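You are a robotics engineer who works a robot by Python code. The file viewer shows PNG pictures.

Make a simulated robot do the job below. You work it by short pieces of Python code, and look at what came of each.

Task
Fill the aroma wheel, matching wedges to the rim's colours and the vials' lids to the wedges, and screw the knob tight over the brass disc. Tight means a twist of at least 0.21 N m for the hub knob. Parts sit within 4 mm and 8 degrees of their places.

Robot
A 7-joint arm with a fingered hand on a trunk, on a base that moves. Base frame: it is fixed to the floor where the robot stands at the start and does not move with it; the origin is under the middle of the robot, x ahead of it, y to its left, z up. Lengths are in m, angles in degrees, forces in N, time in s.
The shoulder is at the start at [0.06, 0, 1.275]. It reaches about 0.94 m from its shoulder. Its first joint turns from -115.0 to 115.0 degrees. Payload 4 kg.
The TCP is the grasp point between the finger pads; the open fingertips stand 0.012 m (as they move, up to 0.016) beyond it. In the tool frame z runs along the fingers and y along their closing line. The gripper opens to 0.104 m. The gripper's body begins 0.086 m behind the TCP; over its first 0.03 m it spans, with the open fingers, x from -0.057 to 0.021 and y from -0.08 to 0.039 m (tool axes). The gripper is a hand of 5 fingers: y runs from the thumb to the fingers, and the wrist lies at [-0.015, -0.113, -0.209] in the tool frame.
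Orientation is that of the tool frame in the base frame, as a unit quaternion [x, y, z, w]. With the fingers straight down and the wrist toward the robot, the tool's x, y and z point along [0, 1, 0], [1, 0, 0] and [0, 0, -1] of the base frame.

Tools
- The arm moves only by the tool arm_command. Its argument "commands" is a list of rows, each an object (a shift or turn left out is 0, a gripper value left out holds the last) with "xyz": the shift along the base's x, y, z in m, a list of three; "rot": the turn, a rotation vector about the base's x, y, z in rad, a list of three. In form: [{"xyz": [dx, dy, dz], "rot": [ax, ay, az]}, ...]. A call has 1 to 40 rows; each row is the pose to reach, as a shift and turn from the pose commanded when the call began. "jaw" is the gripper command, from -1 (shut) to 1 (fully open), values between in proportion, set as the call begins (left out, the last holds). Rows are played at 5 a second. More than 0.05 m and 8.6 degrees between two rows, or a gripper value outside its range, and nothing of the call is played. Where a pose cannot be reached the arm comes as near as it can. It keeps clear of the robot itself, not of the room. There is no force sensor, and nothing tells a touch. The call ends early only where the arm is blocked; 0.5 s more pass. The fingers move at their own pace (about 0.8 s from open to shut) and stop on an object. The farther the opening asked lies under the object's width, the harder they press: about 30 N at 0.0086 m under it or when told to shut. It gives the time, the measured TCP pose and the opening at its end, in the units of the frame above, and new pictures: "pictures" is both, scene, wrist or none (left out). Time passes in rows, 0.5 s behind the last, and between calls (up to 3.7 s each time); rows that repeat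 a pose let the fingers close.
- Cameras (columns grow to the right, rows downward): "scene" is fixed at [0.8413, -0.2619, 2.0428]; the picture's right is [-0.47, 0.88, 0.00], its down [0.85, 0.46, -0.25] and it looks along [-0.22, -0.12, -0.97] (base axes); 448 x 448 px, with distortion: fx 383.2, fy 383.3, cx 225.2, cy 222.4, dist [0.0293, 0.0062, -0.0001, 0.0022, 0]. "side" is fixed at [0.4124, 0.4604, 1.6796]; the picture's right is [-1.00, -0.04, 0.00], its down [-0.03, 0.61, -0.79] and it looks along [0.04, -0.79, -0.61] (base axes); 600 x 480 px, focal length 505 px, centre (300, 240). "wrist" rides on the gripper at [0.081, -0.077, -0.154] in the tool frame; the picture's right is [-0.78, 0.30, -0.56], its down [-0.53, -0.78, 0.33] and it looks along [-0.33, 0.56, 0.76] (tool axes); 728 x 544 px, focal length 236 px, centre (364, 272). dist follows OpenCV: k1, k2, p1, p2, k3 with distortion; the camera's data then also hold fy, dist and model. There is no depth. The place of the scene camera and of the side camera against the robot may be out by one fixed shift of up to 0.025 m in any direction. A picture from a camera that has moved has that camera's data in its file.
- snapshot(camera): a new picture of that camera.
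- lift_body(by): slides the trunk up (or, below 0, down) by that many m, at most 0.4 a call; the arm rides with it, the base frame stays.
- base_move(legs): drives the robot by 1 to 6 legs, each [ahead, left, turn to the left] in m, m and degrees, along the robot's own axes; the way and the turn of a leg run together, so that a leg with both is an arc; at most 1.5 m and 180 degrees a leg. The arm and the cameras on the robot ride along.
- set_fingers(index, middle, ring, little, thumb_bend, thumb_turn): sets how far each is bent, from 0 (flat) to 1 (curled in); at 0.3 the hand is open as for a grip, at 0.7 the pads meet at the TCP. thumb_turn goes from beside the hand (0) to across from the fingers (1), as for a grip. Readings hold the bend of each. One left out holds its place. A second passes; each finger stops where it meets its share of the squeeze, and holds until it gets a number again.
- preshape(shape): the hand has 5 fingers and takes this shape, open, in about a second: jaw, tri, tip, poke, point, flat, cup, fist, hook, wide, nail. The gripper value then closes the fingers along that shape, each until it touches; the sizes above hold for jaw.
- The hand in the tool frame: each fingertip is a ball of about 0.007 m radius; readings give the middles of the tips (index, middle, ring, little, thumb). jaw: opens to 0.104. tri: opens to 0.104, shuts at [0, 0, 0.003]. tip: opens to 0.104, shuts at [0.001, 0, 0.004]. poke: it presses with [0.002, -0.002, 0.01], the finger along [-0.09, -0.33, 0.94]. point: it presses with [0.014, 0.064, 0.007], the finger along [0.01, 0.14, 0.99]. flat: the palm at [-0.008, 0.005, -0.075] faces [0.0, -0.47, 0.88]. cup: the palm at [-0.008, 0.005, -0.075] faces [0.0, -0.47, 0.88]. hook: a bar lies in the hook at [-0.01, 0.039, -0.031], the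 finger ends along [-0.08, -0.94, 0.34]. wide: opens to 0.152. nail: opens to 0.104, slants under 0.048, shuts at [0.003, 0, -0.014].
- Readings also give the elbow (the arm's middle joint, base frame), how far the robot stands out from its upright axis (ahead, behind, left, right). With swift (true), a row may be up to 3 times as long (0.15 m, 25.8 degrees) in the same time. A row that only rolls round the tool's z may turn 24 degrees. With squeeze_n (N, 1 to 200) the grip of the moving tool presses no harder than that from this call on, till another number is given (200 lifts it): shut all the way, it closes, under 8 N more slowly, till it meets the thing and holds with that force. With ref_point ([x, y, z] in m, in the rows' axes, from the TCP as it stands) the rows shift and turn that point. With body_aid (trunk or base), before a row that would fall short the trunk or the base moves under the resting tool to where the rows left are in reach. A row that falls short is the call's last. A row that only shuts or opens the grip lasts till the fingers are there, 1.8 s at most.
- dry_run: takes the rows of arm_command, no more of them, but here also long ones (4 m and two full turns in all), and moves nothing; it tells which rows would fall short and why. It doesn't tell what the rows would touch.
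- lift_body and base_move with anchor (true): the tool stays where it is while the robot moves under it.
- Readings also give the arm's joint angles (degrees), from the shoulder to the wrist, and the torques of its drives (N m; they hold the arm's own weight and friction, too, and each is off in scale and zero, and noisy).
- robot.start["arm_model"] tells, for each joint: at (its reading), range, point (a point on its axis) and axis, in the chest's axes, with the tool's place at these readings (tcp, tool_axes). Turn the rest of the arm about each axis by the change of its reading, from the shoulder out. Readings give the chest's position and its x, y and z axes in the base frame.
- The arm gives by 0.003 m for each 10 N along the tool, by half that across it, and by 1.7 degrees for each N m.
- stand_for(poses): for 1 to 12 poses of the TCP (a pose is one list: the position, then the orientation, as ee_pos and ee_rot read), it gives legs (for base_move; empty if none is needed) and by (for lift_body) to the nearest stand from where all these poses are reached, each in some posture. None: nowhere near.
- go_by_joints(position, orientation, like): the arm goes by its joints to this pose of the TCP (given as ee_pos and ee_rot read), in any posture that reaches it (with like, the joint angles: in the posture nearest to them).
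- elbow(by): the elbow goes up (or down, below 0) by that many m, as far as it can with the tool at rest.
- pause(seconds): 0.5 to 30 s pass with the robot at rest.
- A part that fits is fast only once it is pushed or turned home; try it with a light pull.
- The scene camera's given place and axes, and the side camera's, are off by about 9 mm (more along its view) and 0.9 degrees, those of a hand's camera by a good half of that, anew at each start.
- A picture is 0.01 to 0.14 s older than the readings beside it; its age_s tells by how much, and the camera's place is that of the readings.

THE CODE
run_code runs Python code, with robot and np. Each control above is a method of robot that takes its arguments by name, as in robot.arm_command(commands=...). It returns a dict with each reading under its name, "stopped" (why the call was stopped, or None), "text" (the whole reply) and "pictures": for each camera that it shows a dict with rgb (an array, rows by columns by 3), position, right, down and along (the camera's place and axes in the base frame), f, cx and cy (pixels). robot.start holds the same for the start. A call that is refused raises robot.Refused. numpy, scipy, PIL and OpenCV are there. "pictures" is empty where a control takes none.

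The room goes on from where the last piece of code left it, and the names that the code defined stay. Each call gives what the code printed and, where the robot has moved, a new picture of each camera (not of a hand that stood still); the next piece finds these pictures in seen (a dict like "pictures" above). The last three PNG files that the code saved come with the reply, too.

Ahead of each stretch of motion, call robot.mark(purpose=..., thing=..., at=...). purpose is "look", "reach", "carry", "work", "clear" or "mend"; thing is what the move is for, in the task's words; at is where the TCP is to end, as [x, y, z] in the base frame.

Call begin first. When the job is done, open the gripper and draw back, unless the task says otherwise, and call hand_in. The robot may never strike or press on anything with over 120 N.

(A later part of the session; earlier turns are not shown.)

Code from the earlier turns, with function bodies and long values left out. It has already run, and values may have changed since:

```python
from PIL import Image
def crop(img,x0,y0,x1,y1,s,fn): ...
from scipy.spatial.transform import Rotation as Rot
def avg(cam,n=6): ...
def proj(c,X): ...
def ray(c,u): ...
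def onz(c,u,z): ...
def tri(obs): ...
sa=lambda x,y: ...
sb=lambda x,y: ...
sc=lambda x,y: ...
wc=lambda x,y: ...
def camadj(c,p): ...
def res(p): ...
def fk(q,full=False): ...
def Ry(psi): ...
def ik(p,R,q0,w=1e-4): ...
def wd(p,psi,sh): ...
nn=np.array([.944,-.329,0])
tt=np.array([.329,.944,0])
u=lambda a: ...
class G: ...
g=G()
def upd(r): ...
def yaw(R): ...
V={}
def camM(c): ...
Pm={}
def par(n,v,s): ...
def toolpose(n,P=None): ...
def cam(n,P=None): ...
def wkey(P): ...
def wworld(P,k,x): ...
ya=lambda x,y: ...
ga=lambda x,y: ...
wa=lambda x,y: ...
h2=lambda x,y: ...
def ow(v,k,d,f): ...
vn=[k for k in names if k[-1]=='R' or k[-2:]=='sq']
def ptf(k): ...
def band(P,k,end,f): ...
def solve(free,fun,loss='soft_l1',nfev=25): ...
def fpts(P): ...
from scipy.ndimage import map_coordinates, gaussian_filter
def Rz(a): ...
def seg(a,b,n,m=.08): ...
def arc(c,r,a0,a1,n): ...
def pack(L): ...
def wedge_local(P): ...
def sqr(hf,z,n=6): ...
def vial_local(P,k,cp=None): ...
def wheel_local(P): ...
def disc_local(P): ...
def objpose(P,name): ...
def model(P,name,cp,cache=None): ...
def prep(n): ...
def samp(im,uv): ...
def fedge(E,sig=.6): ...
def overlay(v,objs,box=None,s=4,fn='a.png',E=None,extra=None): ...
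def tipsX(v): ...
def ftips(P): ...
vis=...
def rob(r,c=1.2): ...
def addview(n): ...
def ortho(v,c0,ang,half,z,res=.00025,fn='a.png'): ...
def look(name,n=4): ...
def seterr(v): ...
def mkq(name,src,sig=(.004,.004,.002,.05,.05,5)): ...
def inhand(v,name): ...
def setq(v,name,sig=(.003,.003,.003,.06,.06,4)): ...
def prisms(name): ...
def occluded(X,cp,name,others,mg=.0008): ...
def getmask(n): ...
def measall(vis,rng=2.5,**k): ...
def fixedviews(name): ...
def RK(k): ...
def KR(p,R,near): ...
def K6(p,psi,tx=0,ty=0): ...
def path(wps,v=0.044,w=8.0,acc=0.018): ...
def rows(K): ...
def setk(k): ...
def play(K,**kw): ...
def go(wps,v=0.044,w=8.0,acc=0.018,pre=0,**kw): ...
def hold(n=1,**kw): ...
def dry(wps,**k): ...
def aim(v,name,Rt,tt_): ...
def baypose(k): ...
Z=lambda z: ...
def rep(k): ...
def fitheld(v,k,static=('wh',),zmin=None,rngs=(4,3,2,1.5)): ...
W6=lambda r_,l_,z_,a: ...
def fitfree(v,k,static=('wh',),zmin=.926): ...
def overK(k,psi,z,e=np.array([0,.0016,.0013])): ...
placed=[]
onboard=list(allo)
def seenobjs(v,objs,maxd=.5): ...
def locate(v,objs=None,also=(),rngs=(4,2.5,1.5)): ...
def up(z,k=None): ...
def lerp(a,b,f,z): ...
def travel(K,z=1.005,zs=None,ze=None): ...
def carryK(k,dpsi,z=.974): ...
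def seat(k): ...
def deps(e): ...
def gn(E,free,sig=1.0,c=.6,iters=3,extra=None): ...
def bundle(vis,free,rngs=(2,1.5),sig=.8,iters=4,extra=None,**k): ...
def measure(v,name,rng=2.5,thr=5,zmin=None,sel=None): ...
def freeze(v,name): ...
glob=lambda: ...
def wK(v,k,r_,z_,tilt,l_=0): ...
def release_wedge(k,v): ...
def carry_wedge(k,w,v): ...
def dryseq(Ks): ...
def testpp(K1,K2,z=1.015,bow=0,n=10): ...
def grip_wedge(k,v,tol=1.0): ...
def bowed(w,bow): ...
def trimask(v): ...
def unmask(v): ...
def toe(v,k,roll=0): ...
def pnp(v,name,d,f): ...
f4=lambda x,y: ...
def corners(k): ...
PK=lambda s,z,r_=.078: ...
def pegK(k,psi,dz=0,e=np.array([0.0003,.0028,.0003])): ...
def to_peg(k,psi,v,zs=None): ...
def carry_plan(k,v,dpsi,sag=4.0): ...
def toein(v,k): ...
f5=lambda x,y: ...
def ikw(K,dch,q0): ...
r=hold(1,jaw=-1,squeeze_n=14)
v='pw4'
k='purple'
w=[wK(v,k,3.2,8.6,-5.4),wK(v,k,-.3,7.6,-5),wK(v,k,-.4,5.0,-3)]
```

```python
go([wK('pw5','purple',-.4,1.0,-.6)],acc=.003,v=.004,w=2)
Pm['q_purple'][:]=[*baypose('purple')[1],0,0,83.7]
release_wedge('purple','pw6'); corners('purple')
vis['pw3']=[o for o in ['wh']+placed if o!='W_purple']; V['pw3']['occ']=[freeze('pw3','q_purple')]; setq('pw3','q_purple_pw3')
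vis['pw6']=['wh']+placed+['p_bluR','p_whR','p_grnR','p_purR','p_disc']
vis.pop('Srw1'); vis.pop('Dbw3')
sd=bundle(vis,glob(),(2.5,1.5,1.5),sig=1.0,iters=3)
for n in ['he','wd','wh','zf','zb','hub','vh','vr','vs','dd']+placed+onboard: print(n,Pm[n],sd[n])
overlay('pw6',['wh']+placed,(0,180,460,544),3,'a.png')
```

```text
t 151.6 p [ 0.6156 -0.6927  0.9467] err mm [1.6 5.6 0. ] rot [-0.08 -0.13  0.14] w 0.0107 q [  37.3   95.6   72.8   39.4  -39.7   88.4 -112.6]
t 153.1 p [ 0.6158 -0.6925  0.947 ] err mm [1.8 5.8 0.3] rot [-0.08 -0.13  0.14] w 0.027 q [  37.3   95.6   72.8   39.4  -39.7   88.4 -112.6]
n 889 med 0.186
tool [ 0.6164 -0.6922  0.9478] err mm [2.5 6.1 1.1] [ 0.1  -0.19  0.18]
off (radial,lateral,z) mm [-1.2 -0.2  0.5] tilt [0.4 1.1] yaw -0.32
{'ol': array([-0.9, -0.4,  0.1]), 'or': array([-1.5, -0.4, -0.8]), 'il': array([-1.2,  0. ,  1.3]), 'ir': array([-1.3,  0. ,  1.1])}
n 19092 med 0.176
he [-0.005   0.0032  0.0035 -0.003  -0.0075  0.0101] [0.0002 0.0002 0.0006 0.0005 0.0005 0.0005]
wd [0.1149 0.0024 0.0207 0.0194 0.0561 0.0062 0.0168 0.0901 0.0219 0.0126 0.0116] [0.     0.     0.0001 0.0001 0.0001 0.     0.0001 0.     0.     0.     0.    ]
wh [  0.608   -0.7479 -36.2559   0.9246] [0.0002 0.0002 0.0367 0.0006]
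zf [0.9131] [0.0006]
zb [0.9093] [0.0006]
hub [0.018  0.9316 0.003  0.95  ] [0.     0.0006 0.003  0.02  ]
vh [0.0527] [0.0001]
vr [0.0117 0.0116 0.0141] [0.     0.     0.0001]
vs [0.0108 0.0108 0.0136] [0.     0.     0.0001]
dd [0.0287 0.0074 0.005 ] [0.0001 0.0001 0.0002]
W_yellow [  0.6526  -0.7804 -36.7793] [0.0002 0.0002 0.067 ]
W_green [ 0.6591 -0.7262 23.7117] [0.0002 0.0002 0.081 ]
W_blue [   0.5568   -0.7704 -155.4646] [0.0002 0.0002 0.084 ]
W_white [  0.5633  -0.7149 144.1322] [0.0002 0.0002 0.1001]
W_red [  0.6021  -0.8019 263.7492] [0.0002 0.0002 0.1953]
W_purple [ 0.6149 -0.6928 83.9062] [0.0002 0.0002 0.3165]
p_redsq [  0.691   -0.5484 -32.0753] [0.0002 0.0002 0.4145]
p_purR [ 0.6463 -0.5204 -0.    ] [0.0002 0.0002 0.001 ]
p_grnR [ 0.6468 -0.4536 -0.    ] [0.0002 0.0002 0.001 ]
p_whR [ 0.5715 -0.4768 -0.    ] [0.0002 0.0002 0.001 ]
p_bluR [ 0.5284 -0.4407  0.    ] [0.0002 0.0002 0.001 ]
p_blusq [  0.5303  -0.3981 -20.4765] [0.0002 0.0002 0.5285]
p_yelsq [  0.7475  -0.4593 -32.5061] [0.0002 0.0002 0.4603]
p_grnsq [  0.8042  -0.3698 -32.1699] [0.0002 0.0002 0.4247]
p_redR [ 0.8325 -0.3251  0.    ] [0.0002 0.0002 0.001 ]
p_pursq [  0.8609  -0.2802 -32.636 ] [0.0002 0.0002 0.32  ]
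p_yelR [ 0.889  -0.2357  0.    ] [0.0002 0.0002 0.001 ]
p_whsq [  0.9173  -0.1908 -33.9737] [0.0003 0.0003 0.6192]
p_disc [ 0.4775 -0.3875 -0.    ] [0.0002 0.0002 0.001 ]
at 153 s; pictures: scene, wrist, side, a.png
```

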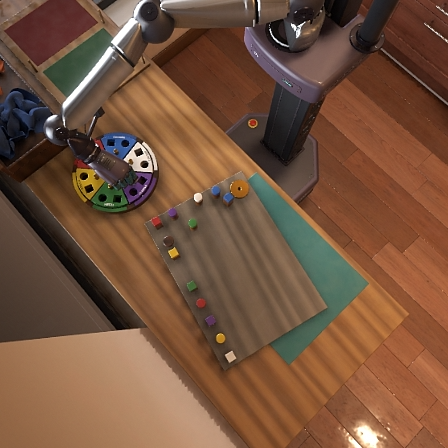

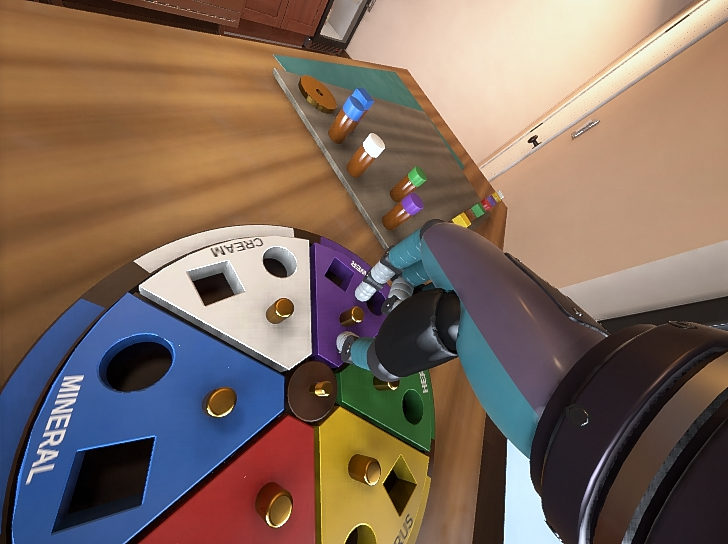

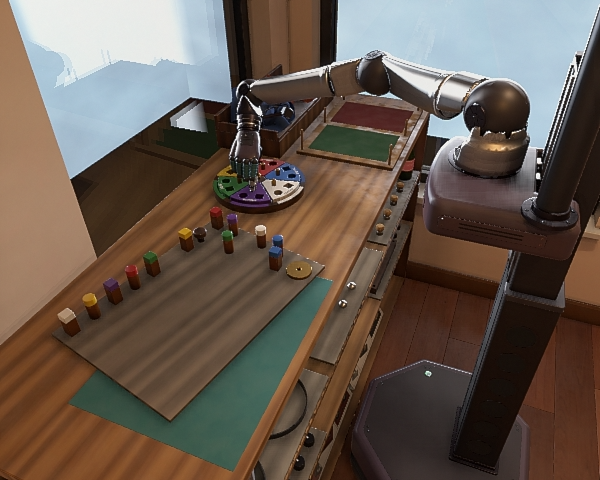

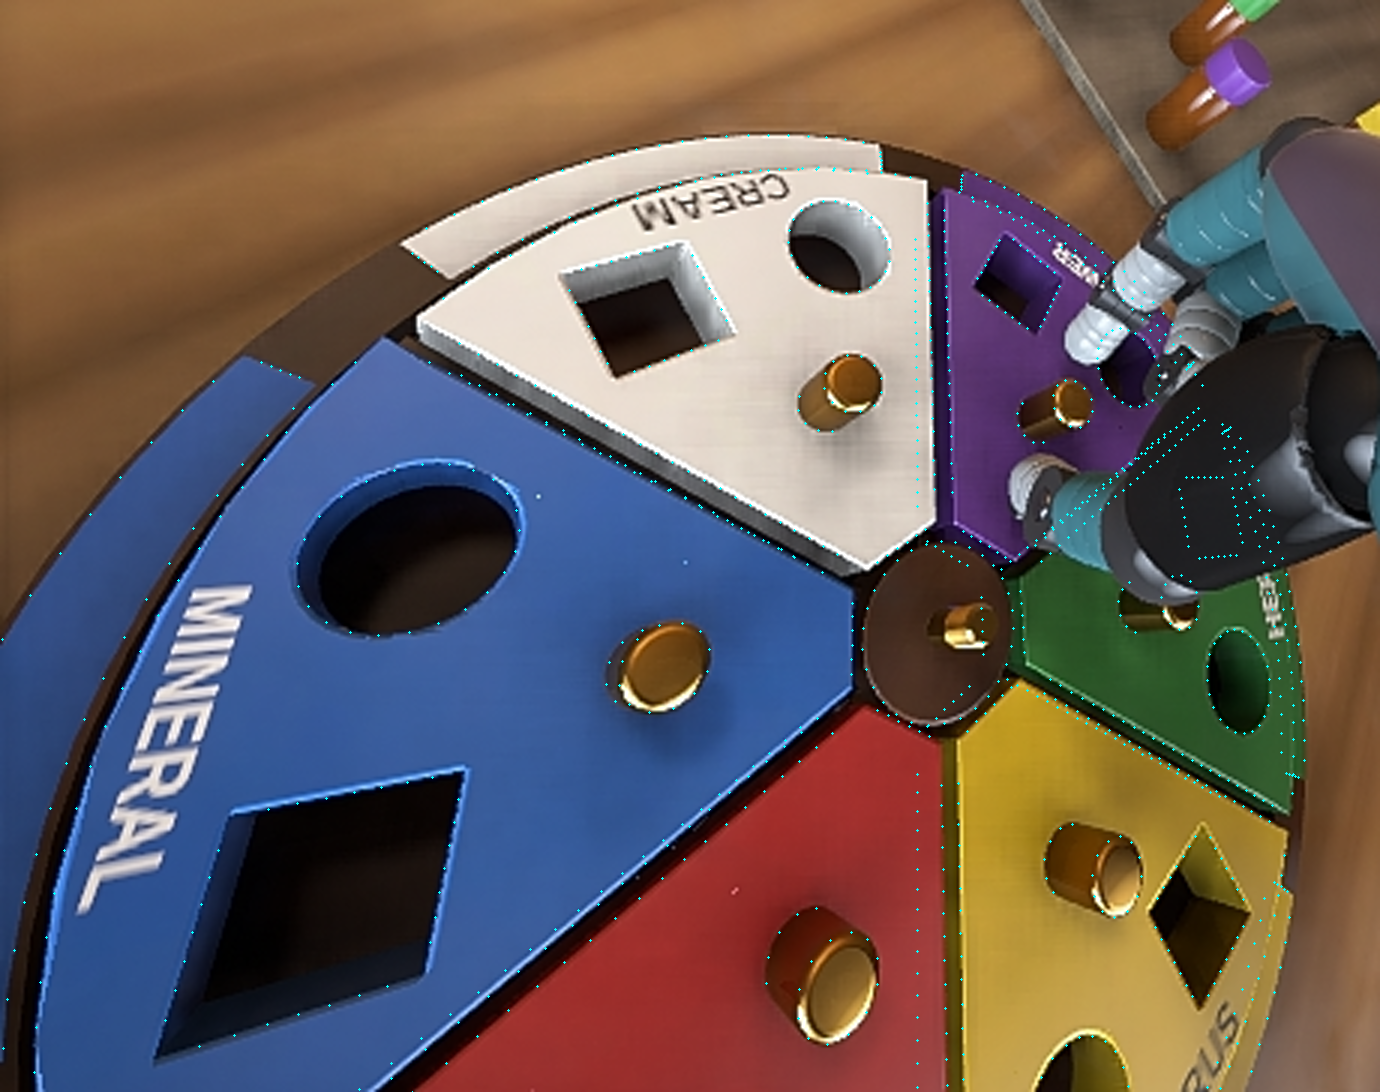

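```python
vcol={'red':'red','pur':'purple','grn':'green','wh':'white','blu':'blue','yel':'yellow'}
def vc(k): return vcol[k[:-1] if k[-1]=='R' else k[:-2]]
def sock(k):
    R,t=objpose(Pm,'W_'+vc(k)); K=wkey(Pm); x=R@K['rh' if k[-1]=='R' else 'sh']+t; return x,Pm['W_'+vc(k)][2]
def clear(x,psi,others):
    m=9
    for y,k,a in others:
        for s in np.r_[.023:.0301:3j,-.023:-.0301:3j]:
            d=(x+s*u(psi)-y)*[1,1,0]
            if k[-1]=='R': c=np.linalg.norm(d)-.0117
            else: l=np.abs(Rz(a).T@d)[:2]-.0108; c=np.linalg.norm(np.maximum(l,0))
            m=min(m,c-.009)
    return m
def shoulder(): return np.array(g.r['chest position'])+nn*.06
def choose(k,done,sh):
    x0=np.r_[Pm['p_'+k][:2],.958]; a0=Pm['p_'+k][2]; x1,a1=sock(k); x1[2]=.962
    o0=[(np.r_[Pm['p_'+j][:2],0],j,Pm['p_'+j][2]) for j in vn if j not in done and j!=k]; o1=[(sock(j)[0],j,sock(j)[1]) for j in done]; out=[]
    for x,a,o in((x0,a0,o0),(x1,a1,o1)):
        az=np.degrees(np.arctan2(*(x-sh)[1::-1])); c=np.arange(-130,70,2.) if k[-1]=='R' else np.array([(a+90*i+180)%360-180 for i in range(4)])
        pref=az-5 if not(k[-1]=='R' and out) else (az-5+out[0][0])/2
        sc_=[abs(p-pref)+4000*max(0,.008-clear(x,p,o))*3+3000*max(0,wd(x,p,sh)-.66) for p in c]; p=c[np.argmin(sc_)]; out.append((p,round(p-az),round(clear(x,p,o)*1e3,1),round(wd(x,p,sh),3)))
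    return out
order=['purR','redsq','grnR','yelsq','grnsq','redR','whR','blusq','bluR','whsq','yelR','pursq']
for i,k in enumerate(order): print(k,[[float(np.round(z,3)) for z in o] for o in choose(k,order[:i],shoulder()+(tt*.19 if i>8 else 0))])
```

```text
purR [[0.0, 9.0, 8.2, 0.448], [-14.0, 9.0, 9000.0, 0.48]]
redsq [[-32.075, -21.0, 60.3, 0.494], [-6.251, 32.0, 158.5, 0.576]]
grnR [[-6.0, -4.0, 31.8, 0.437], [-18.0, 9.0, 48.2, 0.561]]
yelsq [[-32.506, -30.0, 86.8, 0.546], [-36.779, -6.0, 23.4, 0.575]]
grnsq [[-32.17, -38.0, 37.0, 0.611], [23.712, 48.0, 24.3, 0.579]]
redR [[4.0, -5.0, 18.9, 0.627], [-54.0, -14.0, 8.2, 0.511]]
whR [[-10.0, -5.0, 12.9, 0.366], [-22.0, 7.0, 48.7, 0.405]]
blusq [[-20.477, -26.0, 21.1, 0.334], [-65.465, -25.0, 8.4, 0.467]]
bluR [[-6.0, -5.0, 320.3, 0.323], [-18.0, 21.0, 8.1, 0.439]]
whsq [[-33.974, -39.0, 36.5, 0.662], [-35.868, 17.0, 24.8, 0.485]]
yelR [[-4.0, -6.0, 22.7, 0.613], [-28.0, 21.0, 16.2, 0.659]]
pursq [[-32.636, -31.0, 9000.0, 0.596], [-96.094, -53.0, 25.0, 0.52]]
at 153 s; pictures: none, as the robot has not moved
```

```python
import inspect
names=['K6','RK','KR','go','play','hold','dry','dryseq','path','up','lerp','travel','upd','wd','shoulder','look','fixedviews','locate','toolpose','cam','proj','onz','seterr','par','objpose','bundle','glob','seenobjs','mkq','inhand','setq','fitheld','fitfree','freeze','aim','overlay','crop','ortho','vc','sock','clear','choose','model','deps','tipsX']
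fixedviews('now0')
crop(V['Dnow0']['rgb'],100,100,500,400,3,'a.png')
crop(V['Snow0']['rgb'],0,40,330,330,3,'b.png')
look('now0'); Image.fromarray(V['now0']['rgb']).save('c.png')
```

```text
at 153 s; pictures: a.png, b.png, c.png
```

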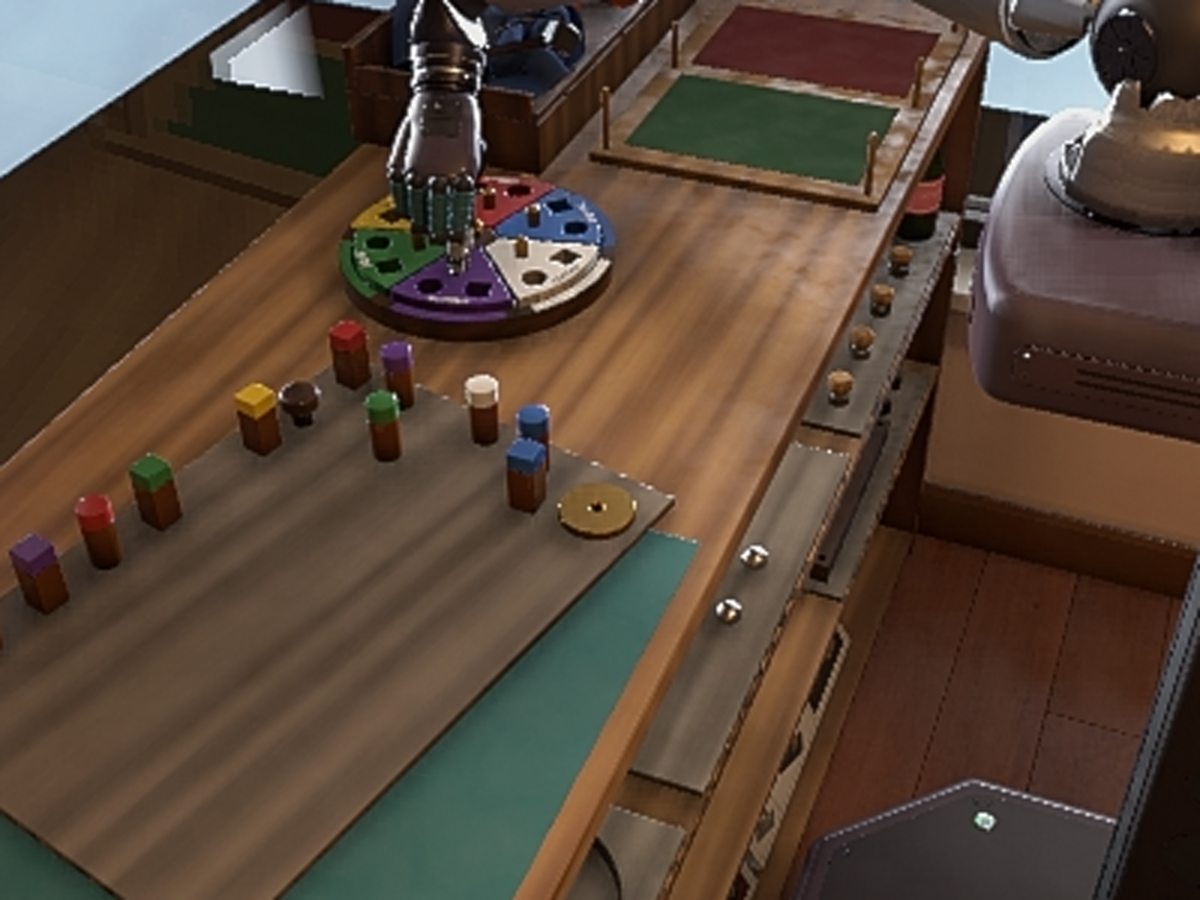

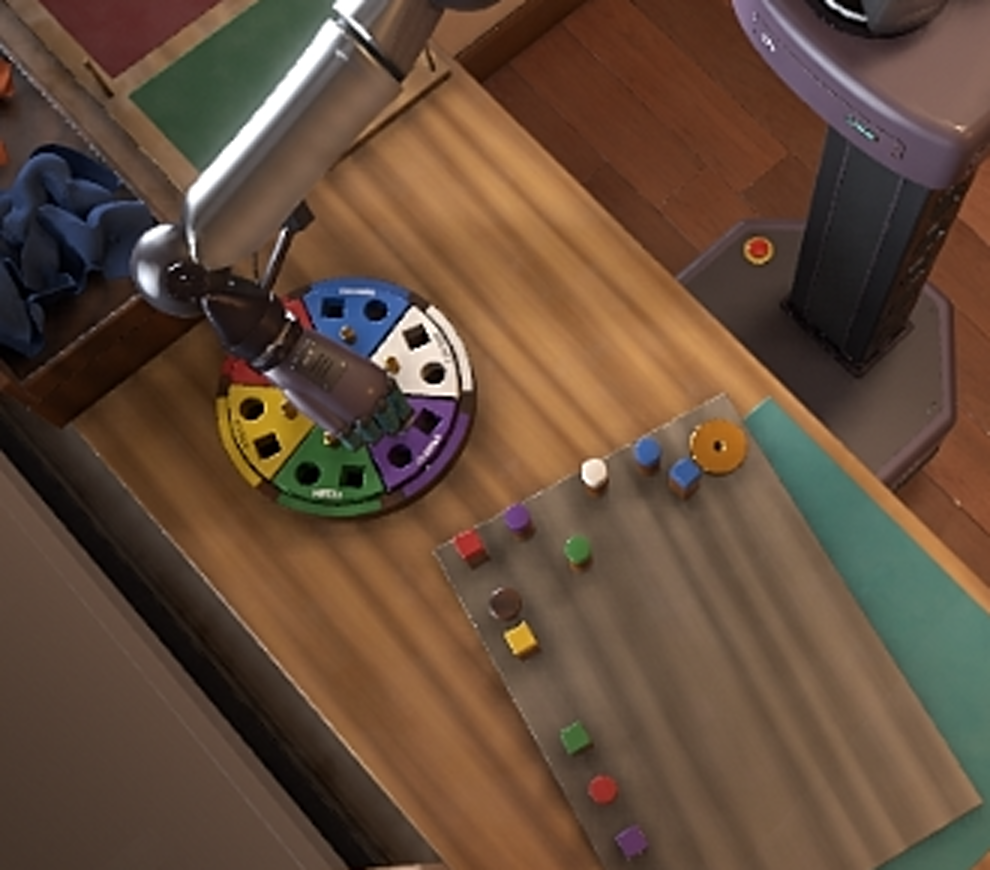

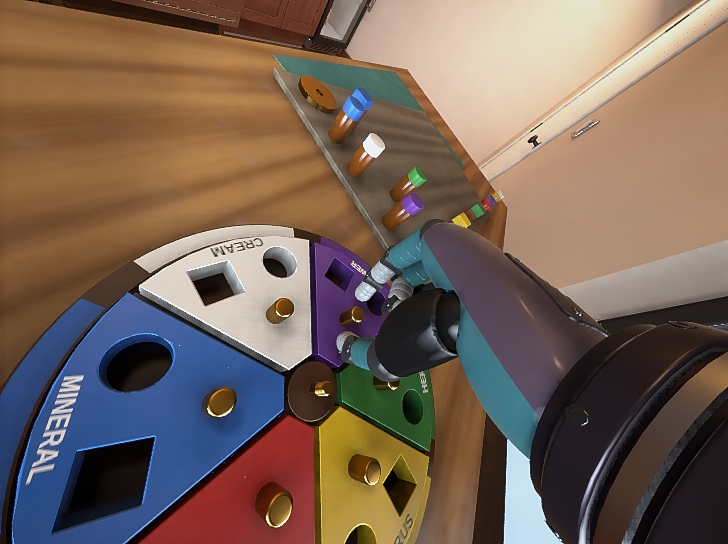

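```python
PC=np.array([.0006,-.001,0]); ZG=.9575
done=[]
def gripK(k,psi,z=ZG,err=None):
    err=g.err if err is None else err
    return K6(np.r_[Pm['p_'+k][:2],z]-Ry(psi)@PC-err,psi)
def to_vial(k,psi,err,z=1.0,wps=None,zh=.984):
    K=gripK(k,psi,zh,err); a=g.k; d=np.linalg.norm((K-a)[:2]); f=min(.3,.04/d)
    wps=wps or [up(a[2]+.026),lerp(a,K,f,z),lerp(a,K,1-f,z),K]
    if not dry(wps): return False
    robot.mark(purpose='reach',thing=vname(k),at=[float(x) for x in gripK(k,psi,ZG,err)[:3]])
    go(wps,jaw=-.37); locate('h_'+k,also=['p_'+k]); print('vial',Pm['p_'+k]); return True
vname=lambda k:('round ' if k[-1]=='R' else 'square ')+vc(k)+' vial'
print(choose('purR',done,shoulder()))
ok=to_vial('purR',0,np.array([.001,.005,.001]))
if ok: overlay('h_purR',vis['h_purR'],(180,150,480,450),3,'a.png',g.E,tipsX('h_purR'))
```

```text
[(np.float64(0.0), 9, np.float64(8.2), np.float64(0.448)), (np.float64(-14.0), 9, 9000.0, np.float64(0.48))]
every row is in reach

t 157.4 p [ 0.6485 -0.5211  0.9841] err mm [2.2 4.9 1.1] rot [-0.08  0.08  0.  ] w 0.0304 q [  2.2  50.3   9.8 100.8 -22.8  -6.9   6.5]
n 1045 med 0.236
tool [ 0.6484 -0.5218  0.9837] err mm [2.2 4.3 0.7] [-0.04  0.1  -0.14]
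dv [-0.9048 -0.569   0.5284]
vial [ 0.6461 -0.5205  0.    ]
at 157 s; pictures: scene, wrist, side, a.png
```

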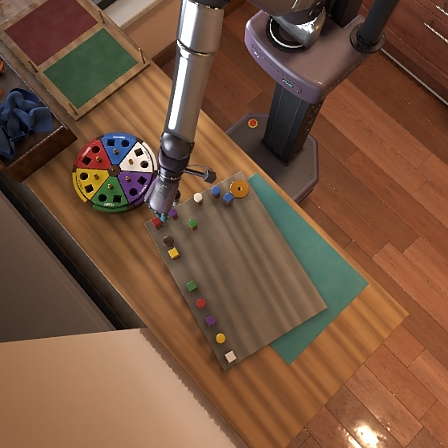

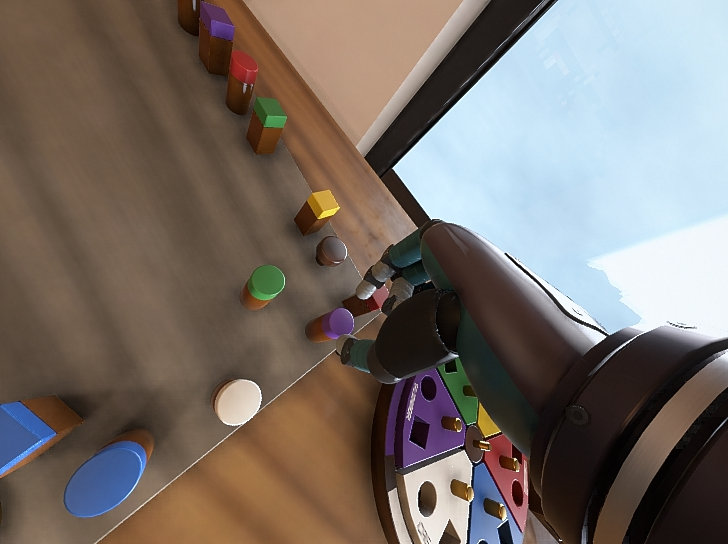

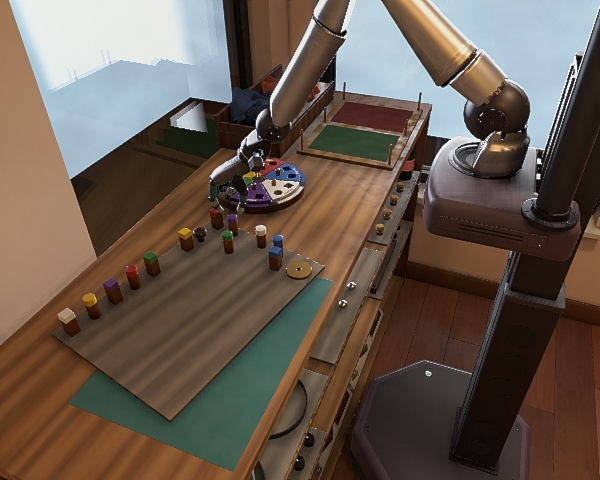

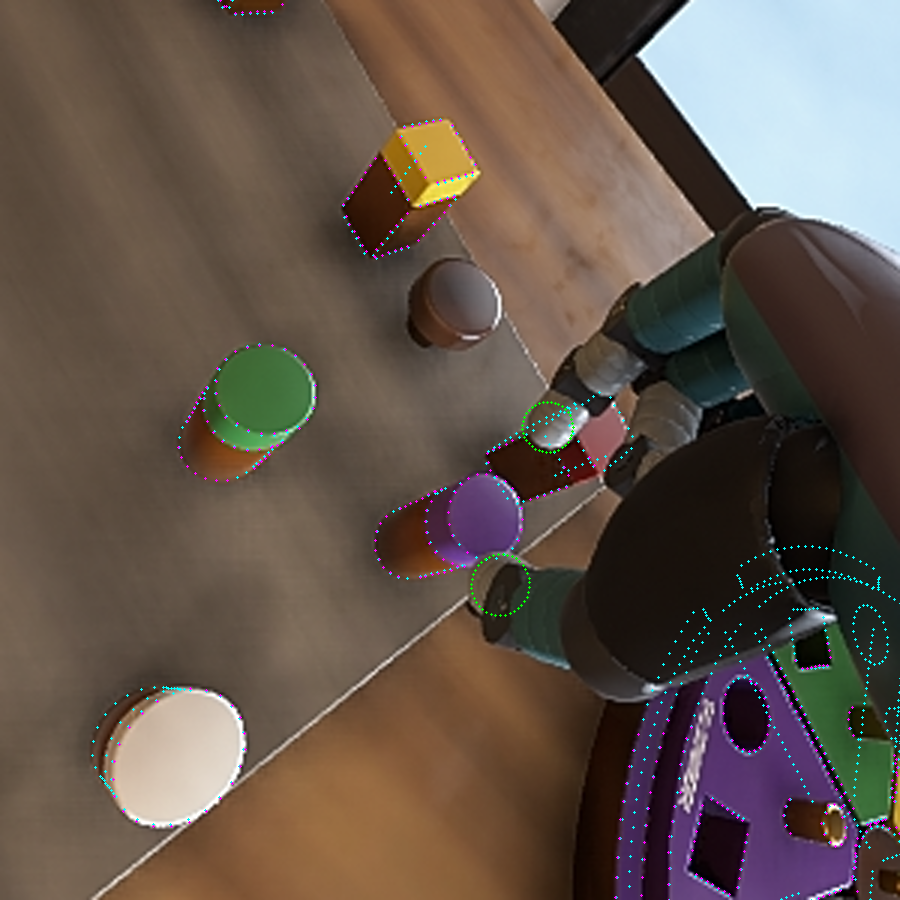

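```python
def grip_vial(k,sq=9):
    K=gripK(k,g.k[3]); m=up(g.k[2]-.010,K)
    go([m,K],v=.02,acc=.012); hold(1,jaw=-1,squeeze_n=sq)
    v='g_'+k; look(v); q='q_'+k; mkq(q,'p_'+k,(.002,.002,.0003,.03,.03,3))
    L=seenobjs(v,[o for o in onboard if o!='p_'+k]+placed+['wh']); bundle({v:L+[q]},['v_'+v,q],(3,2,1.5)); seterr(v); inhand(v,q)
    print('q',Pm[q],'inhand',(g.ht*1e3).round(1),'tips',(V[v]['tips'][[0,4]]*1e3).round(1))
    overlay(v,[q],(290,240,430,380),7,'a.png',g.E,tipsX(v))
grip_vial('purR')
```

```text
t 158.4 p [ 0.6468 -0.5199  0.9584] err mm [1.9 5.5 1.6] rot [-0.08  0.24  0.  ] w 0.0304 q [  0.8  53.8   7.9 100.1 -22.   -9.9   6.1]
t 159.4 p [ 0.647  -0.5199  0.9585] err mm [2.1 5.5 1.7] rot [-0.08  0.08  0.  ] w 0.0185 q [  0.7  53.8   7.8 100.1 -22.  -10.    6.1]
n 802 med 0.237
tool [ 0.6466 -0.5215  0.9576] err mm [1.7 3.9 0.8] [-0.03  0.09 -0.1 ]
q [ 0.6462 -0.521   0.9094 -0.0058  0.038   0.0034] inhand [ 0.5 -0.4 48.2] tips [[  0.4  16.9   4.6]
 [  0.3 -15.6   3.2]]
at 159 s; pictures: scene, wrist, side, a.png
```

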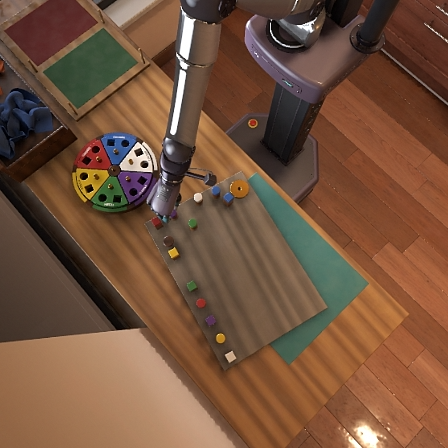

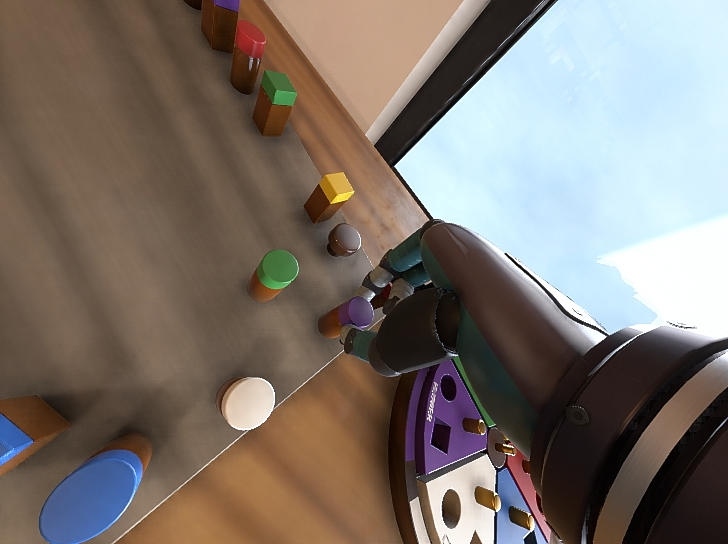

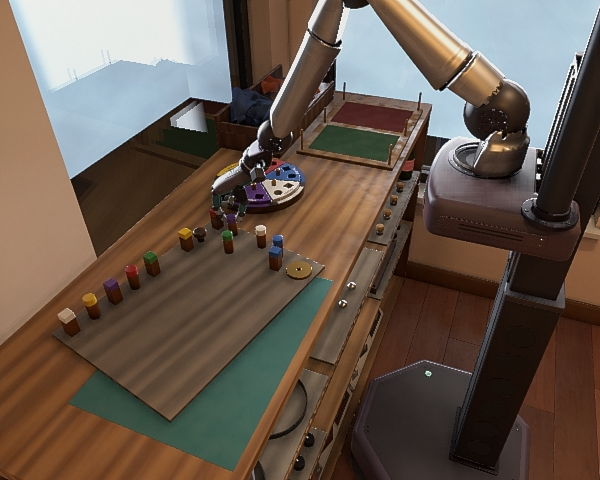

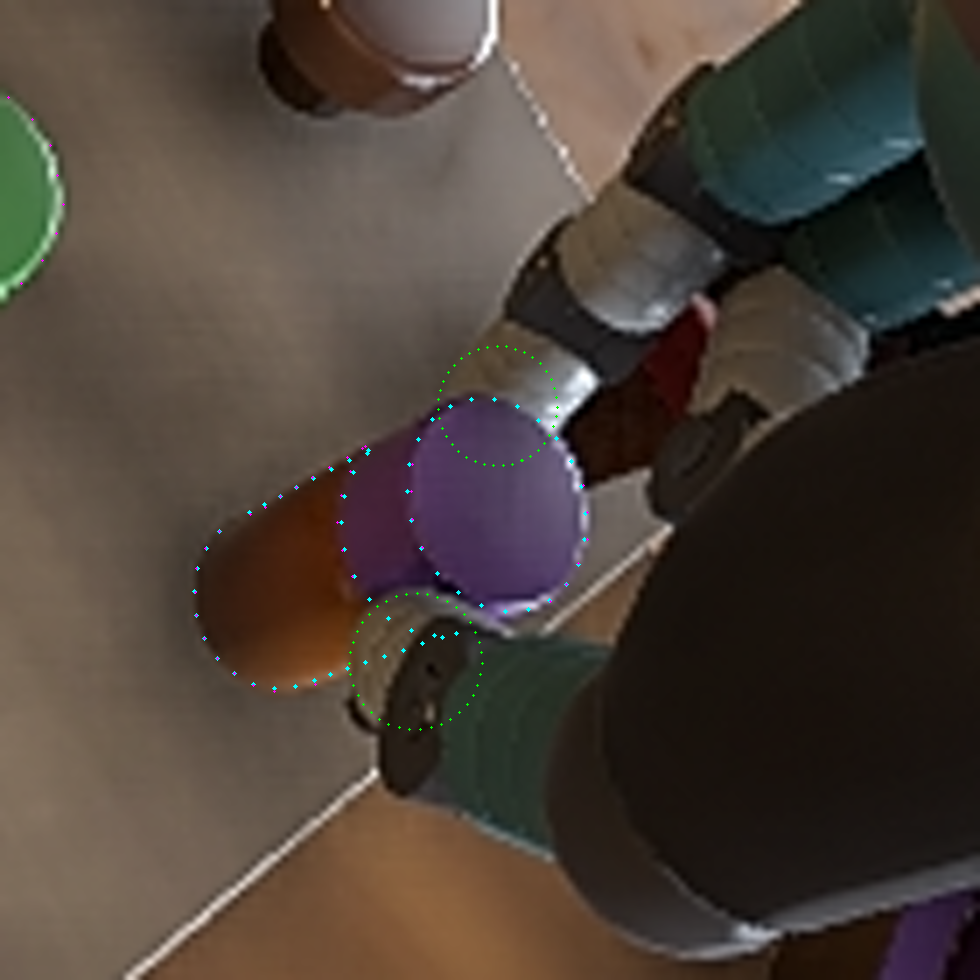

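```python
PC=np.array([.0005,.0008,0])
def obst(k): return [np.r_[Pm[o][:2]] for o in onboard if o!='p_'+k and o!='p_disc']+[sock(j)[0][:2] for j in done]
def segd(p,a,b):
    t=np.clip((p-a)@(b-a)/((b-a)@(b-a)),0,1); return np.linalg.norm(a+t*(b-a)-p)
def carry_vial(k,psi,err=None,h=.003,z=None,off=(0,0)):
    err=g.err if err is None else err
    x,a=sock(k); ht=g.ht.copy()
    K=K6(x+Z(h)[:3]+Ry(psi)@np.r_[off,0]-Ry(psi)@ht-err,psi); a=g.k.copy(); d=np.linalg.norm((K-a)[:2]); f=min(.3,.035/d)
    near=min([segd(p,a[:2],K[:2]) for p in obst(k)]+[9]); pegs=min(segd(Pm[w][:2],a[:2],K[:2]) for w in placed)
    z=z or (1.028 if near<.036 else 1.014)
    wps=[up(a[2]+(.045 if near<.036 else .03)),lerp(a,K,f,z),lerp(a,K,1-f,z),up(K[2]+.022,K),K]
    print('near',near,'z',z)
    if not dry(wps): return False
    robot.mark(purpose='carry',thing=vname(k),at=[float(c) for c in K[:3]-[0,0,h+.019]])
    if 'p_'+k in onboard: onboard.remove('p_'+k)
    go(wps); return True
def meas_vial(k,v,sig=(.002,.002,.0003,.06,.06,3),show=True,zmin=None,rngs=(3,2,1.5)):
    q='q_'+k; look(v); L=seenobjs(v,placed+['wh']+onboard); V[v]['occ']=[q]; setq(v,q,sig)
    bundle({v:L},['v_'+v],(3,2,1.5)); seterr(v); setq(v,q,sig); h0=g.ht.copy(); hR=g.hR.copy()
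    V[v]['occ']=[o for o in L if o[0]!='W']; sd=bundle({v:[q]},[q],rngs,zmin=zmin); x,a=sock(k); t=Pm[q]
    print('bottom-socket mm',((t[:3]-x)*1e3).round(2),'tilt',np.degrees(t[3:5]).round(1),'yaw',round((t[5]-a+45)%90-45,1),'sd',(sd[q][:3]*1e3).round(2),np.degrees(sd[q][3:5]).round(1),sd[q][5].round(1),'w',g.r['gripper_width'])
    inhand(v,q); print('inhand',(g.ht*1e3).round(1),'was',(h0*1e3).round(1))
    if show:
        a_=overlay(v,[q,'W_'+vc(k)],(295,270,395,360),8,None,g.E); b_=overlay(v,[],(295,270,395,360),8,None); Image.fromarray(np.hstack([a_,b_])).save('a.png')
print(Z(.003))
if carry_vial('purR',-14,np.array([.0017,.0043,.0008])): meas_vial('purR','i_purR')
```

```text
[0.    0.    0.003 0.    0.    0.   ]
near 0.0470474399309226 z 1.014
every row is in reach

t 161.8 p [ 0.6411 -0.6626  0.9844] err mm [2.2 3.7 1.5] rot [-0.05  0.25 -0.13] w 0.0196 q [ 17.1  53.2  12.   94.  -23.5  -2.2   6.1]
n 843 med 0.157
tool [ 0.6405 -0.6622  0.984 ] err mm [1.6 4.  1. ] [ 0.04  0.17 -0.07]
n 36 med 0.226
bottom-socket mm [-1.42  2.46  3.27] tilt [3.2 3.1] yaw -7.9 sd [0.3  0.33 0.3 ] [0.5 0.6] 3.0 w 0.0196
inhand [ 2.9 -2.2 48.2] was [ 0.5 -0.4 48.2]
at 162 s; pictures: scene, wrist, side, a.png
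```

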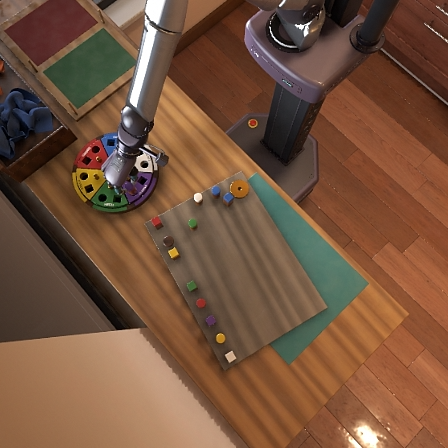

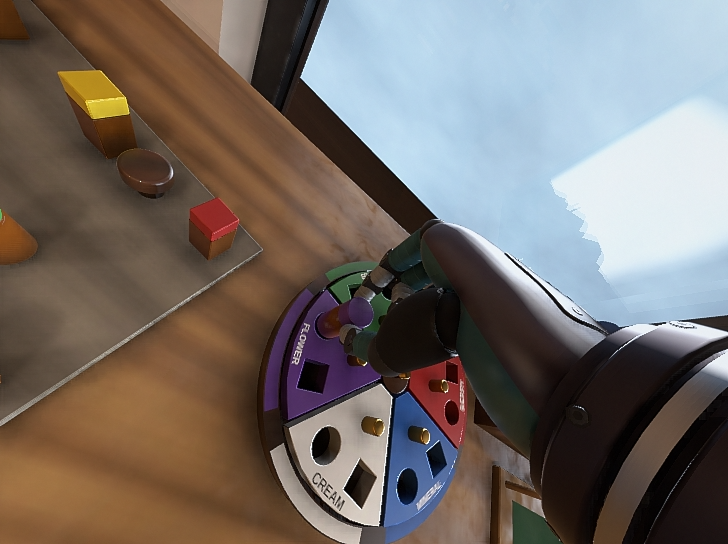

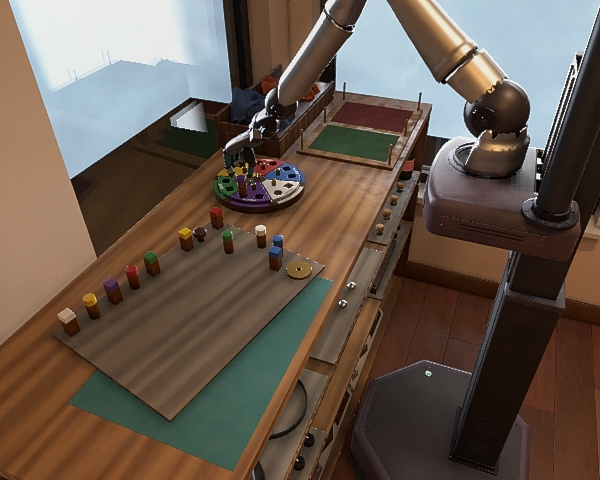

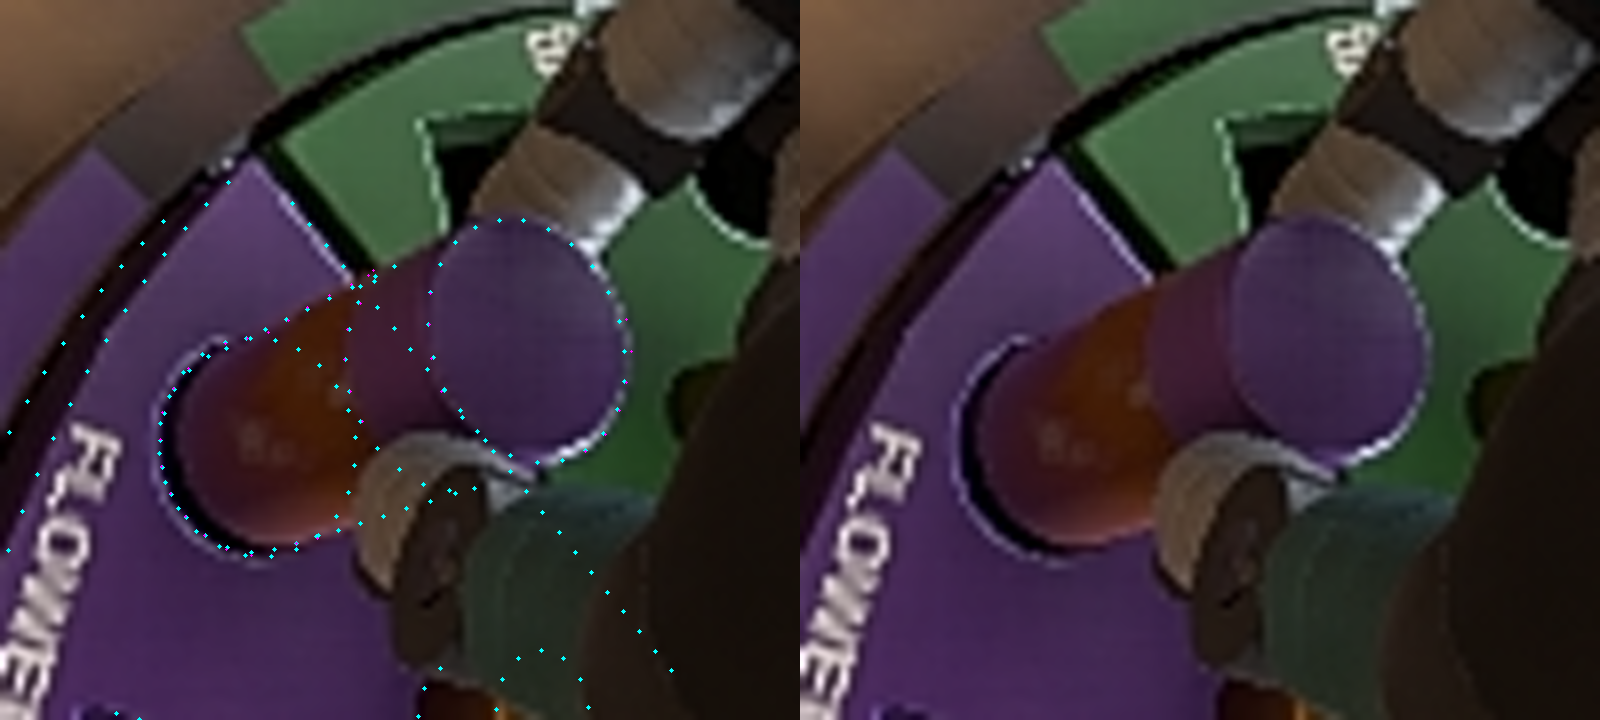

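```python
def insock(k,Y,mg=0):
    x,a=sock(k); l=(Y-x)@Rz(a)
    return (np.linalg.norm(l[:,:2],axis=1)<Pm['wd'][9]+mg) if k[-1]=='R' else (np.abs(l[:,:2]).max(1)<Pm['wd'][10]+mg)
def measure_held(v,k,rng,thr=3):
    name='q_'+k; c=cam(v);X,T,F,R,t=model(Pm,name,c['position']); uv=proj(c,X); tv=proj(c,X+T*1e-4)-uv; tv/=np.linalg.norm(tv,axis=1)[:,None]+1e-12; nv=np.stack([tv[:,1],-tv[:,0]],1)
    vd=c['position']-X; vd/=np.linalg.norm(vd,axis=1)[:,None]; N=np.cross(T,R[:,2]); l=(X-t)@R
    ok=(F!=1)|(np.sum(N*vd,1)>.12); d=vd@R; ok&=(F!=3)|((np.sign(l[:,0])*d[:,0]>.05)|(np.sign(l[:,1])*d[:,1]>.05))
    zt=sock(k)[0][2]; ok&=X[:,2]>zt-.0005; ok&=~occluded(X,c['position'],name,V[v].get('occ',[]))
    m=getmask(v); ok&=m[uv[:,1].astype(int),uv[:,0].astype(int)]>0
    bot=(l[:,2]<1e-4); out=np.sign(np.sum(nv*(uv-proj(c,t)),1)); nv[bot]*=out[bot,None]
    Y=X-vd*((X[:,2]-zt)/vd[:,2])[:,None]; dark=bot&insock(k,Y,.0005)
    if 'im2' not in V[v]: V[v]['im2']=gaussian_filter(V[v]['rgb'].astype(np.float32),(.4,.4,0))
    I=np.where(ok)[0]; s=np.arange(-rng-.5,rng+.51,.125); B=uv[I,None]+s[None,:,None]*nv[I,None]
    pr=np.mean([samp(V[v]['im2'],B+a*tv[I,None]) for a in(-1,-.5,0,.5,1)],0)
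    d=pr[:,8:]-pr[:,:-8]; lum=d.mean(-1,keepdims=True); gm=np.sqrt((lum[...,0]**2)*.5+((d-lum)**2).sum(-1)); ss=s[4:-4]
    gm[dark[I]]=np.clip(-lum[dark[I],:,0],0,None)
    sc_=gm*np.exp(-.5*(ss/(rng*.9))**2); pk=np.zeros_like(gm,bool); pk[:,1:-1]=(gm[:,1:-1]>=gm[:,2:])&(gm[:,1:-1]>=gm[:,:-2]); j=np.argmax(sc_*pk,1); n_=np.arange(len(I))
    good=pk[n_,j]&(gm[n_,j]>thr); wgt=np.clip(gm-.6*gm[n_,j][:,None],0,None)*(np.abs(ss[None]-ss[j][:,None])<1.01); off=(wgt*ss).sum(1)/(wgt.sum(1)+1e-9); I=I[good]
    return dict(v=v,name=name,I=I,q=uv[I]+off[good,None]*nv[I],n=nv[I])
def fit_vial(k,v,sig=(.002,.002,.0003,.06,.06,3),show=True,rngs=(2.5,2,1.5),upd_=True):
    q='q_'+k; setq(v,q,sig); h0=g.ht.copy()
    for rng in rngs:
        E=[measure_held(v,k,rng)]; sd=gn(E,[q],.6,.6,4)
    g.E=E; x,a=sock(k); t=Pm[q]
    print('n',len(g.res),'med',np.median(np.abs(g.res)).round(2),'bottom-socket mm',((t[:3]-x)*1e3).round(2),'tilt',np.degrees(t[3:5]).round(1),'yaw',round((t[5]-a+45)%90-45,1),'sd',(sd[q][:3]*1e3).round(2),np.degrees(sd[q][3:5]).round(1),sd[q][5].round(1),'w',g.r['gripper_width'])
    inhand(v,q); print('inhand',(g.ht*1e3).round(1),'was',(h0*1e3).round(1))
    if show:
        a_=overlay(v,[q,'W_'+vc(k)],(295,270,395,360),8,None,g.E); b_=overlay(v,[],(295,270,395,360),8,None); Image.fromarray(np.hstack([a_,b_])).save('a.png')
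def meas_vial(k,v,**kw):
    q='q_'+k; look(v); L=seenobjs(v,placed+['wh']+onboard+['P_'+j for j in done]); V[v]['occ']=[q]; setq(v,q)
    bundle({v:L},['v_'+v],(3,2,1.5)); seterr(v); V[v]['occ']=[o for o in L if o[0] in 'Pp']; fit_vial(k,v,**kw)
p_,R_=toolpose('g_purR'); g.ht=np.array([.0005,-.0004,.0482]); g.hR=R_.T@Rot.from_rotvec([-.0058,.038,0]).as_matrix()
fit_vial('purR','i_purR')
```

```text
n 35 med 0.24 bottom-socket mm [-0.1   0.39  3.36] tilt [0.7 1.9] yaw -7.9 sd [0.24 0.26 0.29] [0.4 0.5] 3.0 w 0.0196
inhand [ 1.2 -0.4 48.1] was [ 0.5 -0.4 48.2]
at 162 s; pictures: a.png
```

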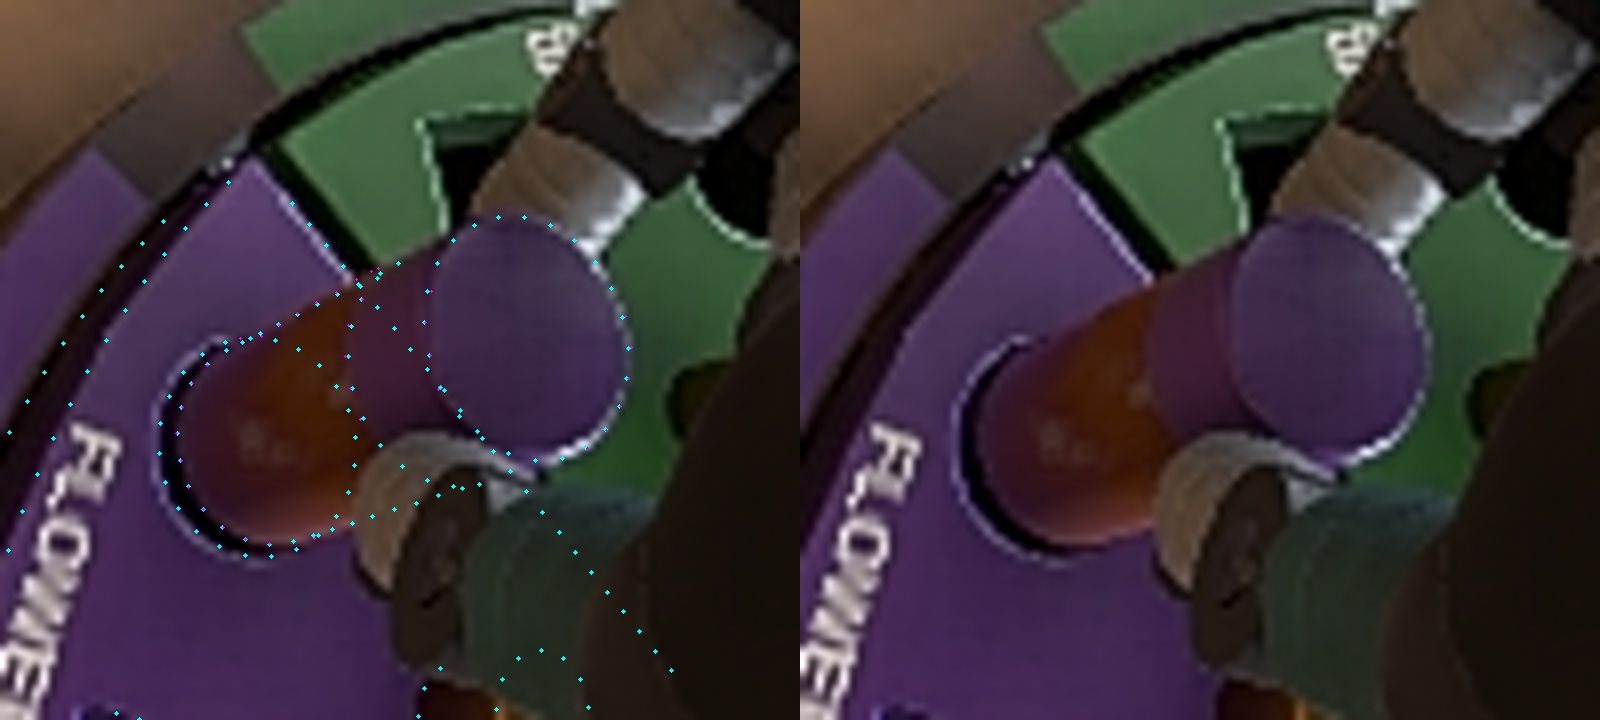

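```python
def vialK(k,v,depth,lev=1.0):
    q='q_'+k; x,a=sock(k); t=Pm[q]; y=t[5] if k[-1]=='R' else t[5]-((t[5]-a+45)%90-45)
    Rt=Rot.from_rotvec(np.r_[t[3:5]*(1-lev),0]).as_matrix()@Rz(y)
    return aim(v,q,Rt,x-[0,0,depth])
def enter(k,v,depth=.003,lev=.7):
    K=vialK(k,v,depth,lev); h=Pm['q_'+k][2]-sock(k)[0][2]; K1=K+Z(depth+max(.002,h-.0008))
    print('move',((K-g.k)[:3]*1e3).round(1),(K-g.k)[3:].round(1))
    play([K1,K1-Z(.0005),K+Z(depth*.9),K+Z(depth*.3),K]); g.K=K
enter('purR','i_purR'); meas_vial('purR','j_purR',sig=(.001,.001,.002,.03,.03,3))
```

```text
move [-1.   0.  -6.4] [ 0.  -0.5 -1.3]
t 163.3 p [ 0.6407 -0.6608  0.977 ] err mm [2.8 5.4 0.5] rot [ 0.21  0.22 -0.06] w 0.0196 q [ 16.3  53.9  10.6  95.  -23.   -5.7   6.1]
n 815 med 0.178
tool [ 0.6391 -0.6617  0.9765] err mm [ 1.2  4.5 -0.1] [ 0.19  0.26 -0.07]
n 25 med 0.27 bottom-socket mm [-0.27  1.34 -3.9 ] tilt [1.  0.3] yaw -7.9 sd [0.55 0.66 1.05] [0.8 0.7] 3.0 w 0.0196
inhand [ 1.9 -0.4 47.9] was [ 1.2 -0.4 48.1]
at 163 s; pictures: scene, wrist, side, a.png
```

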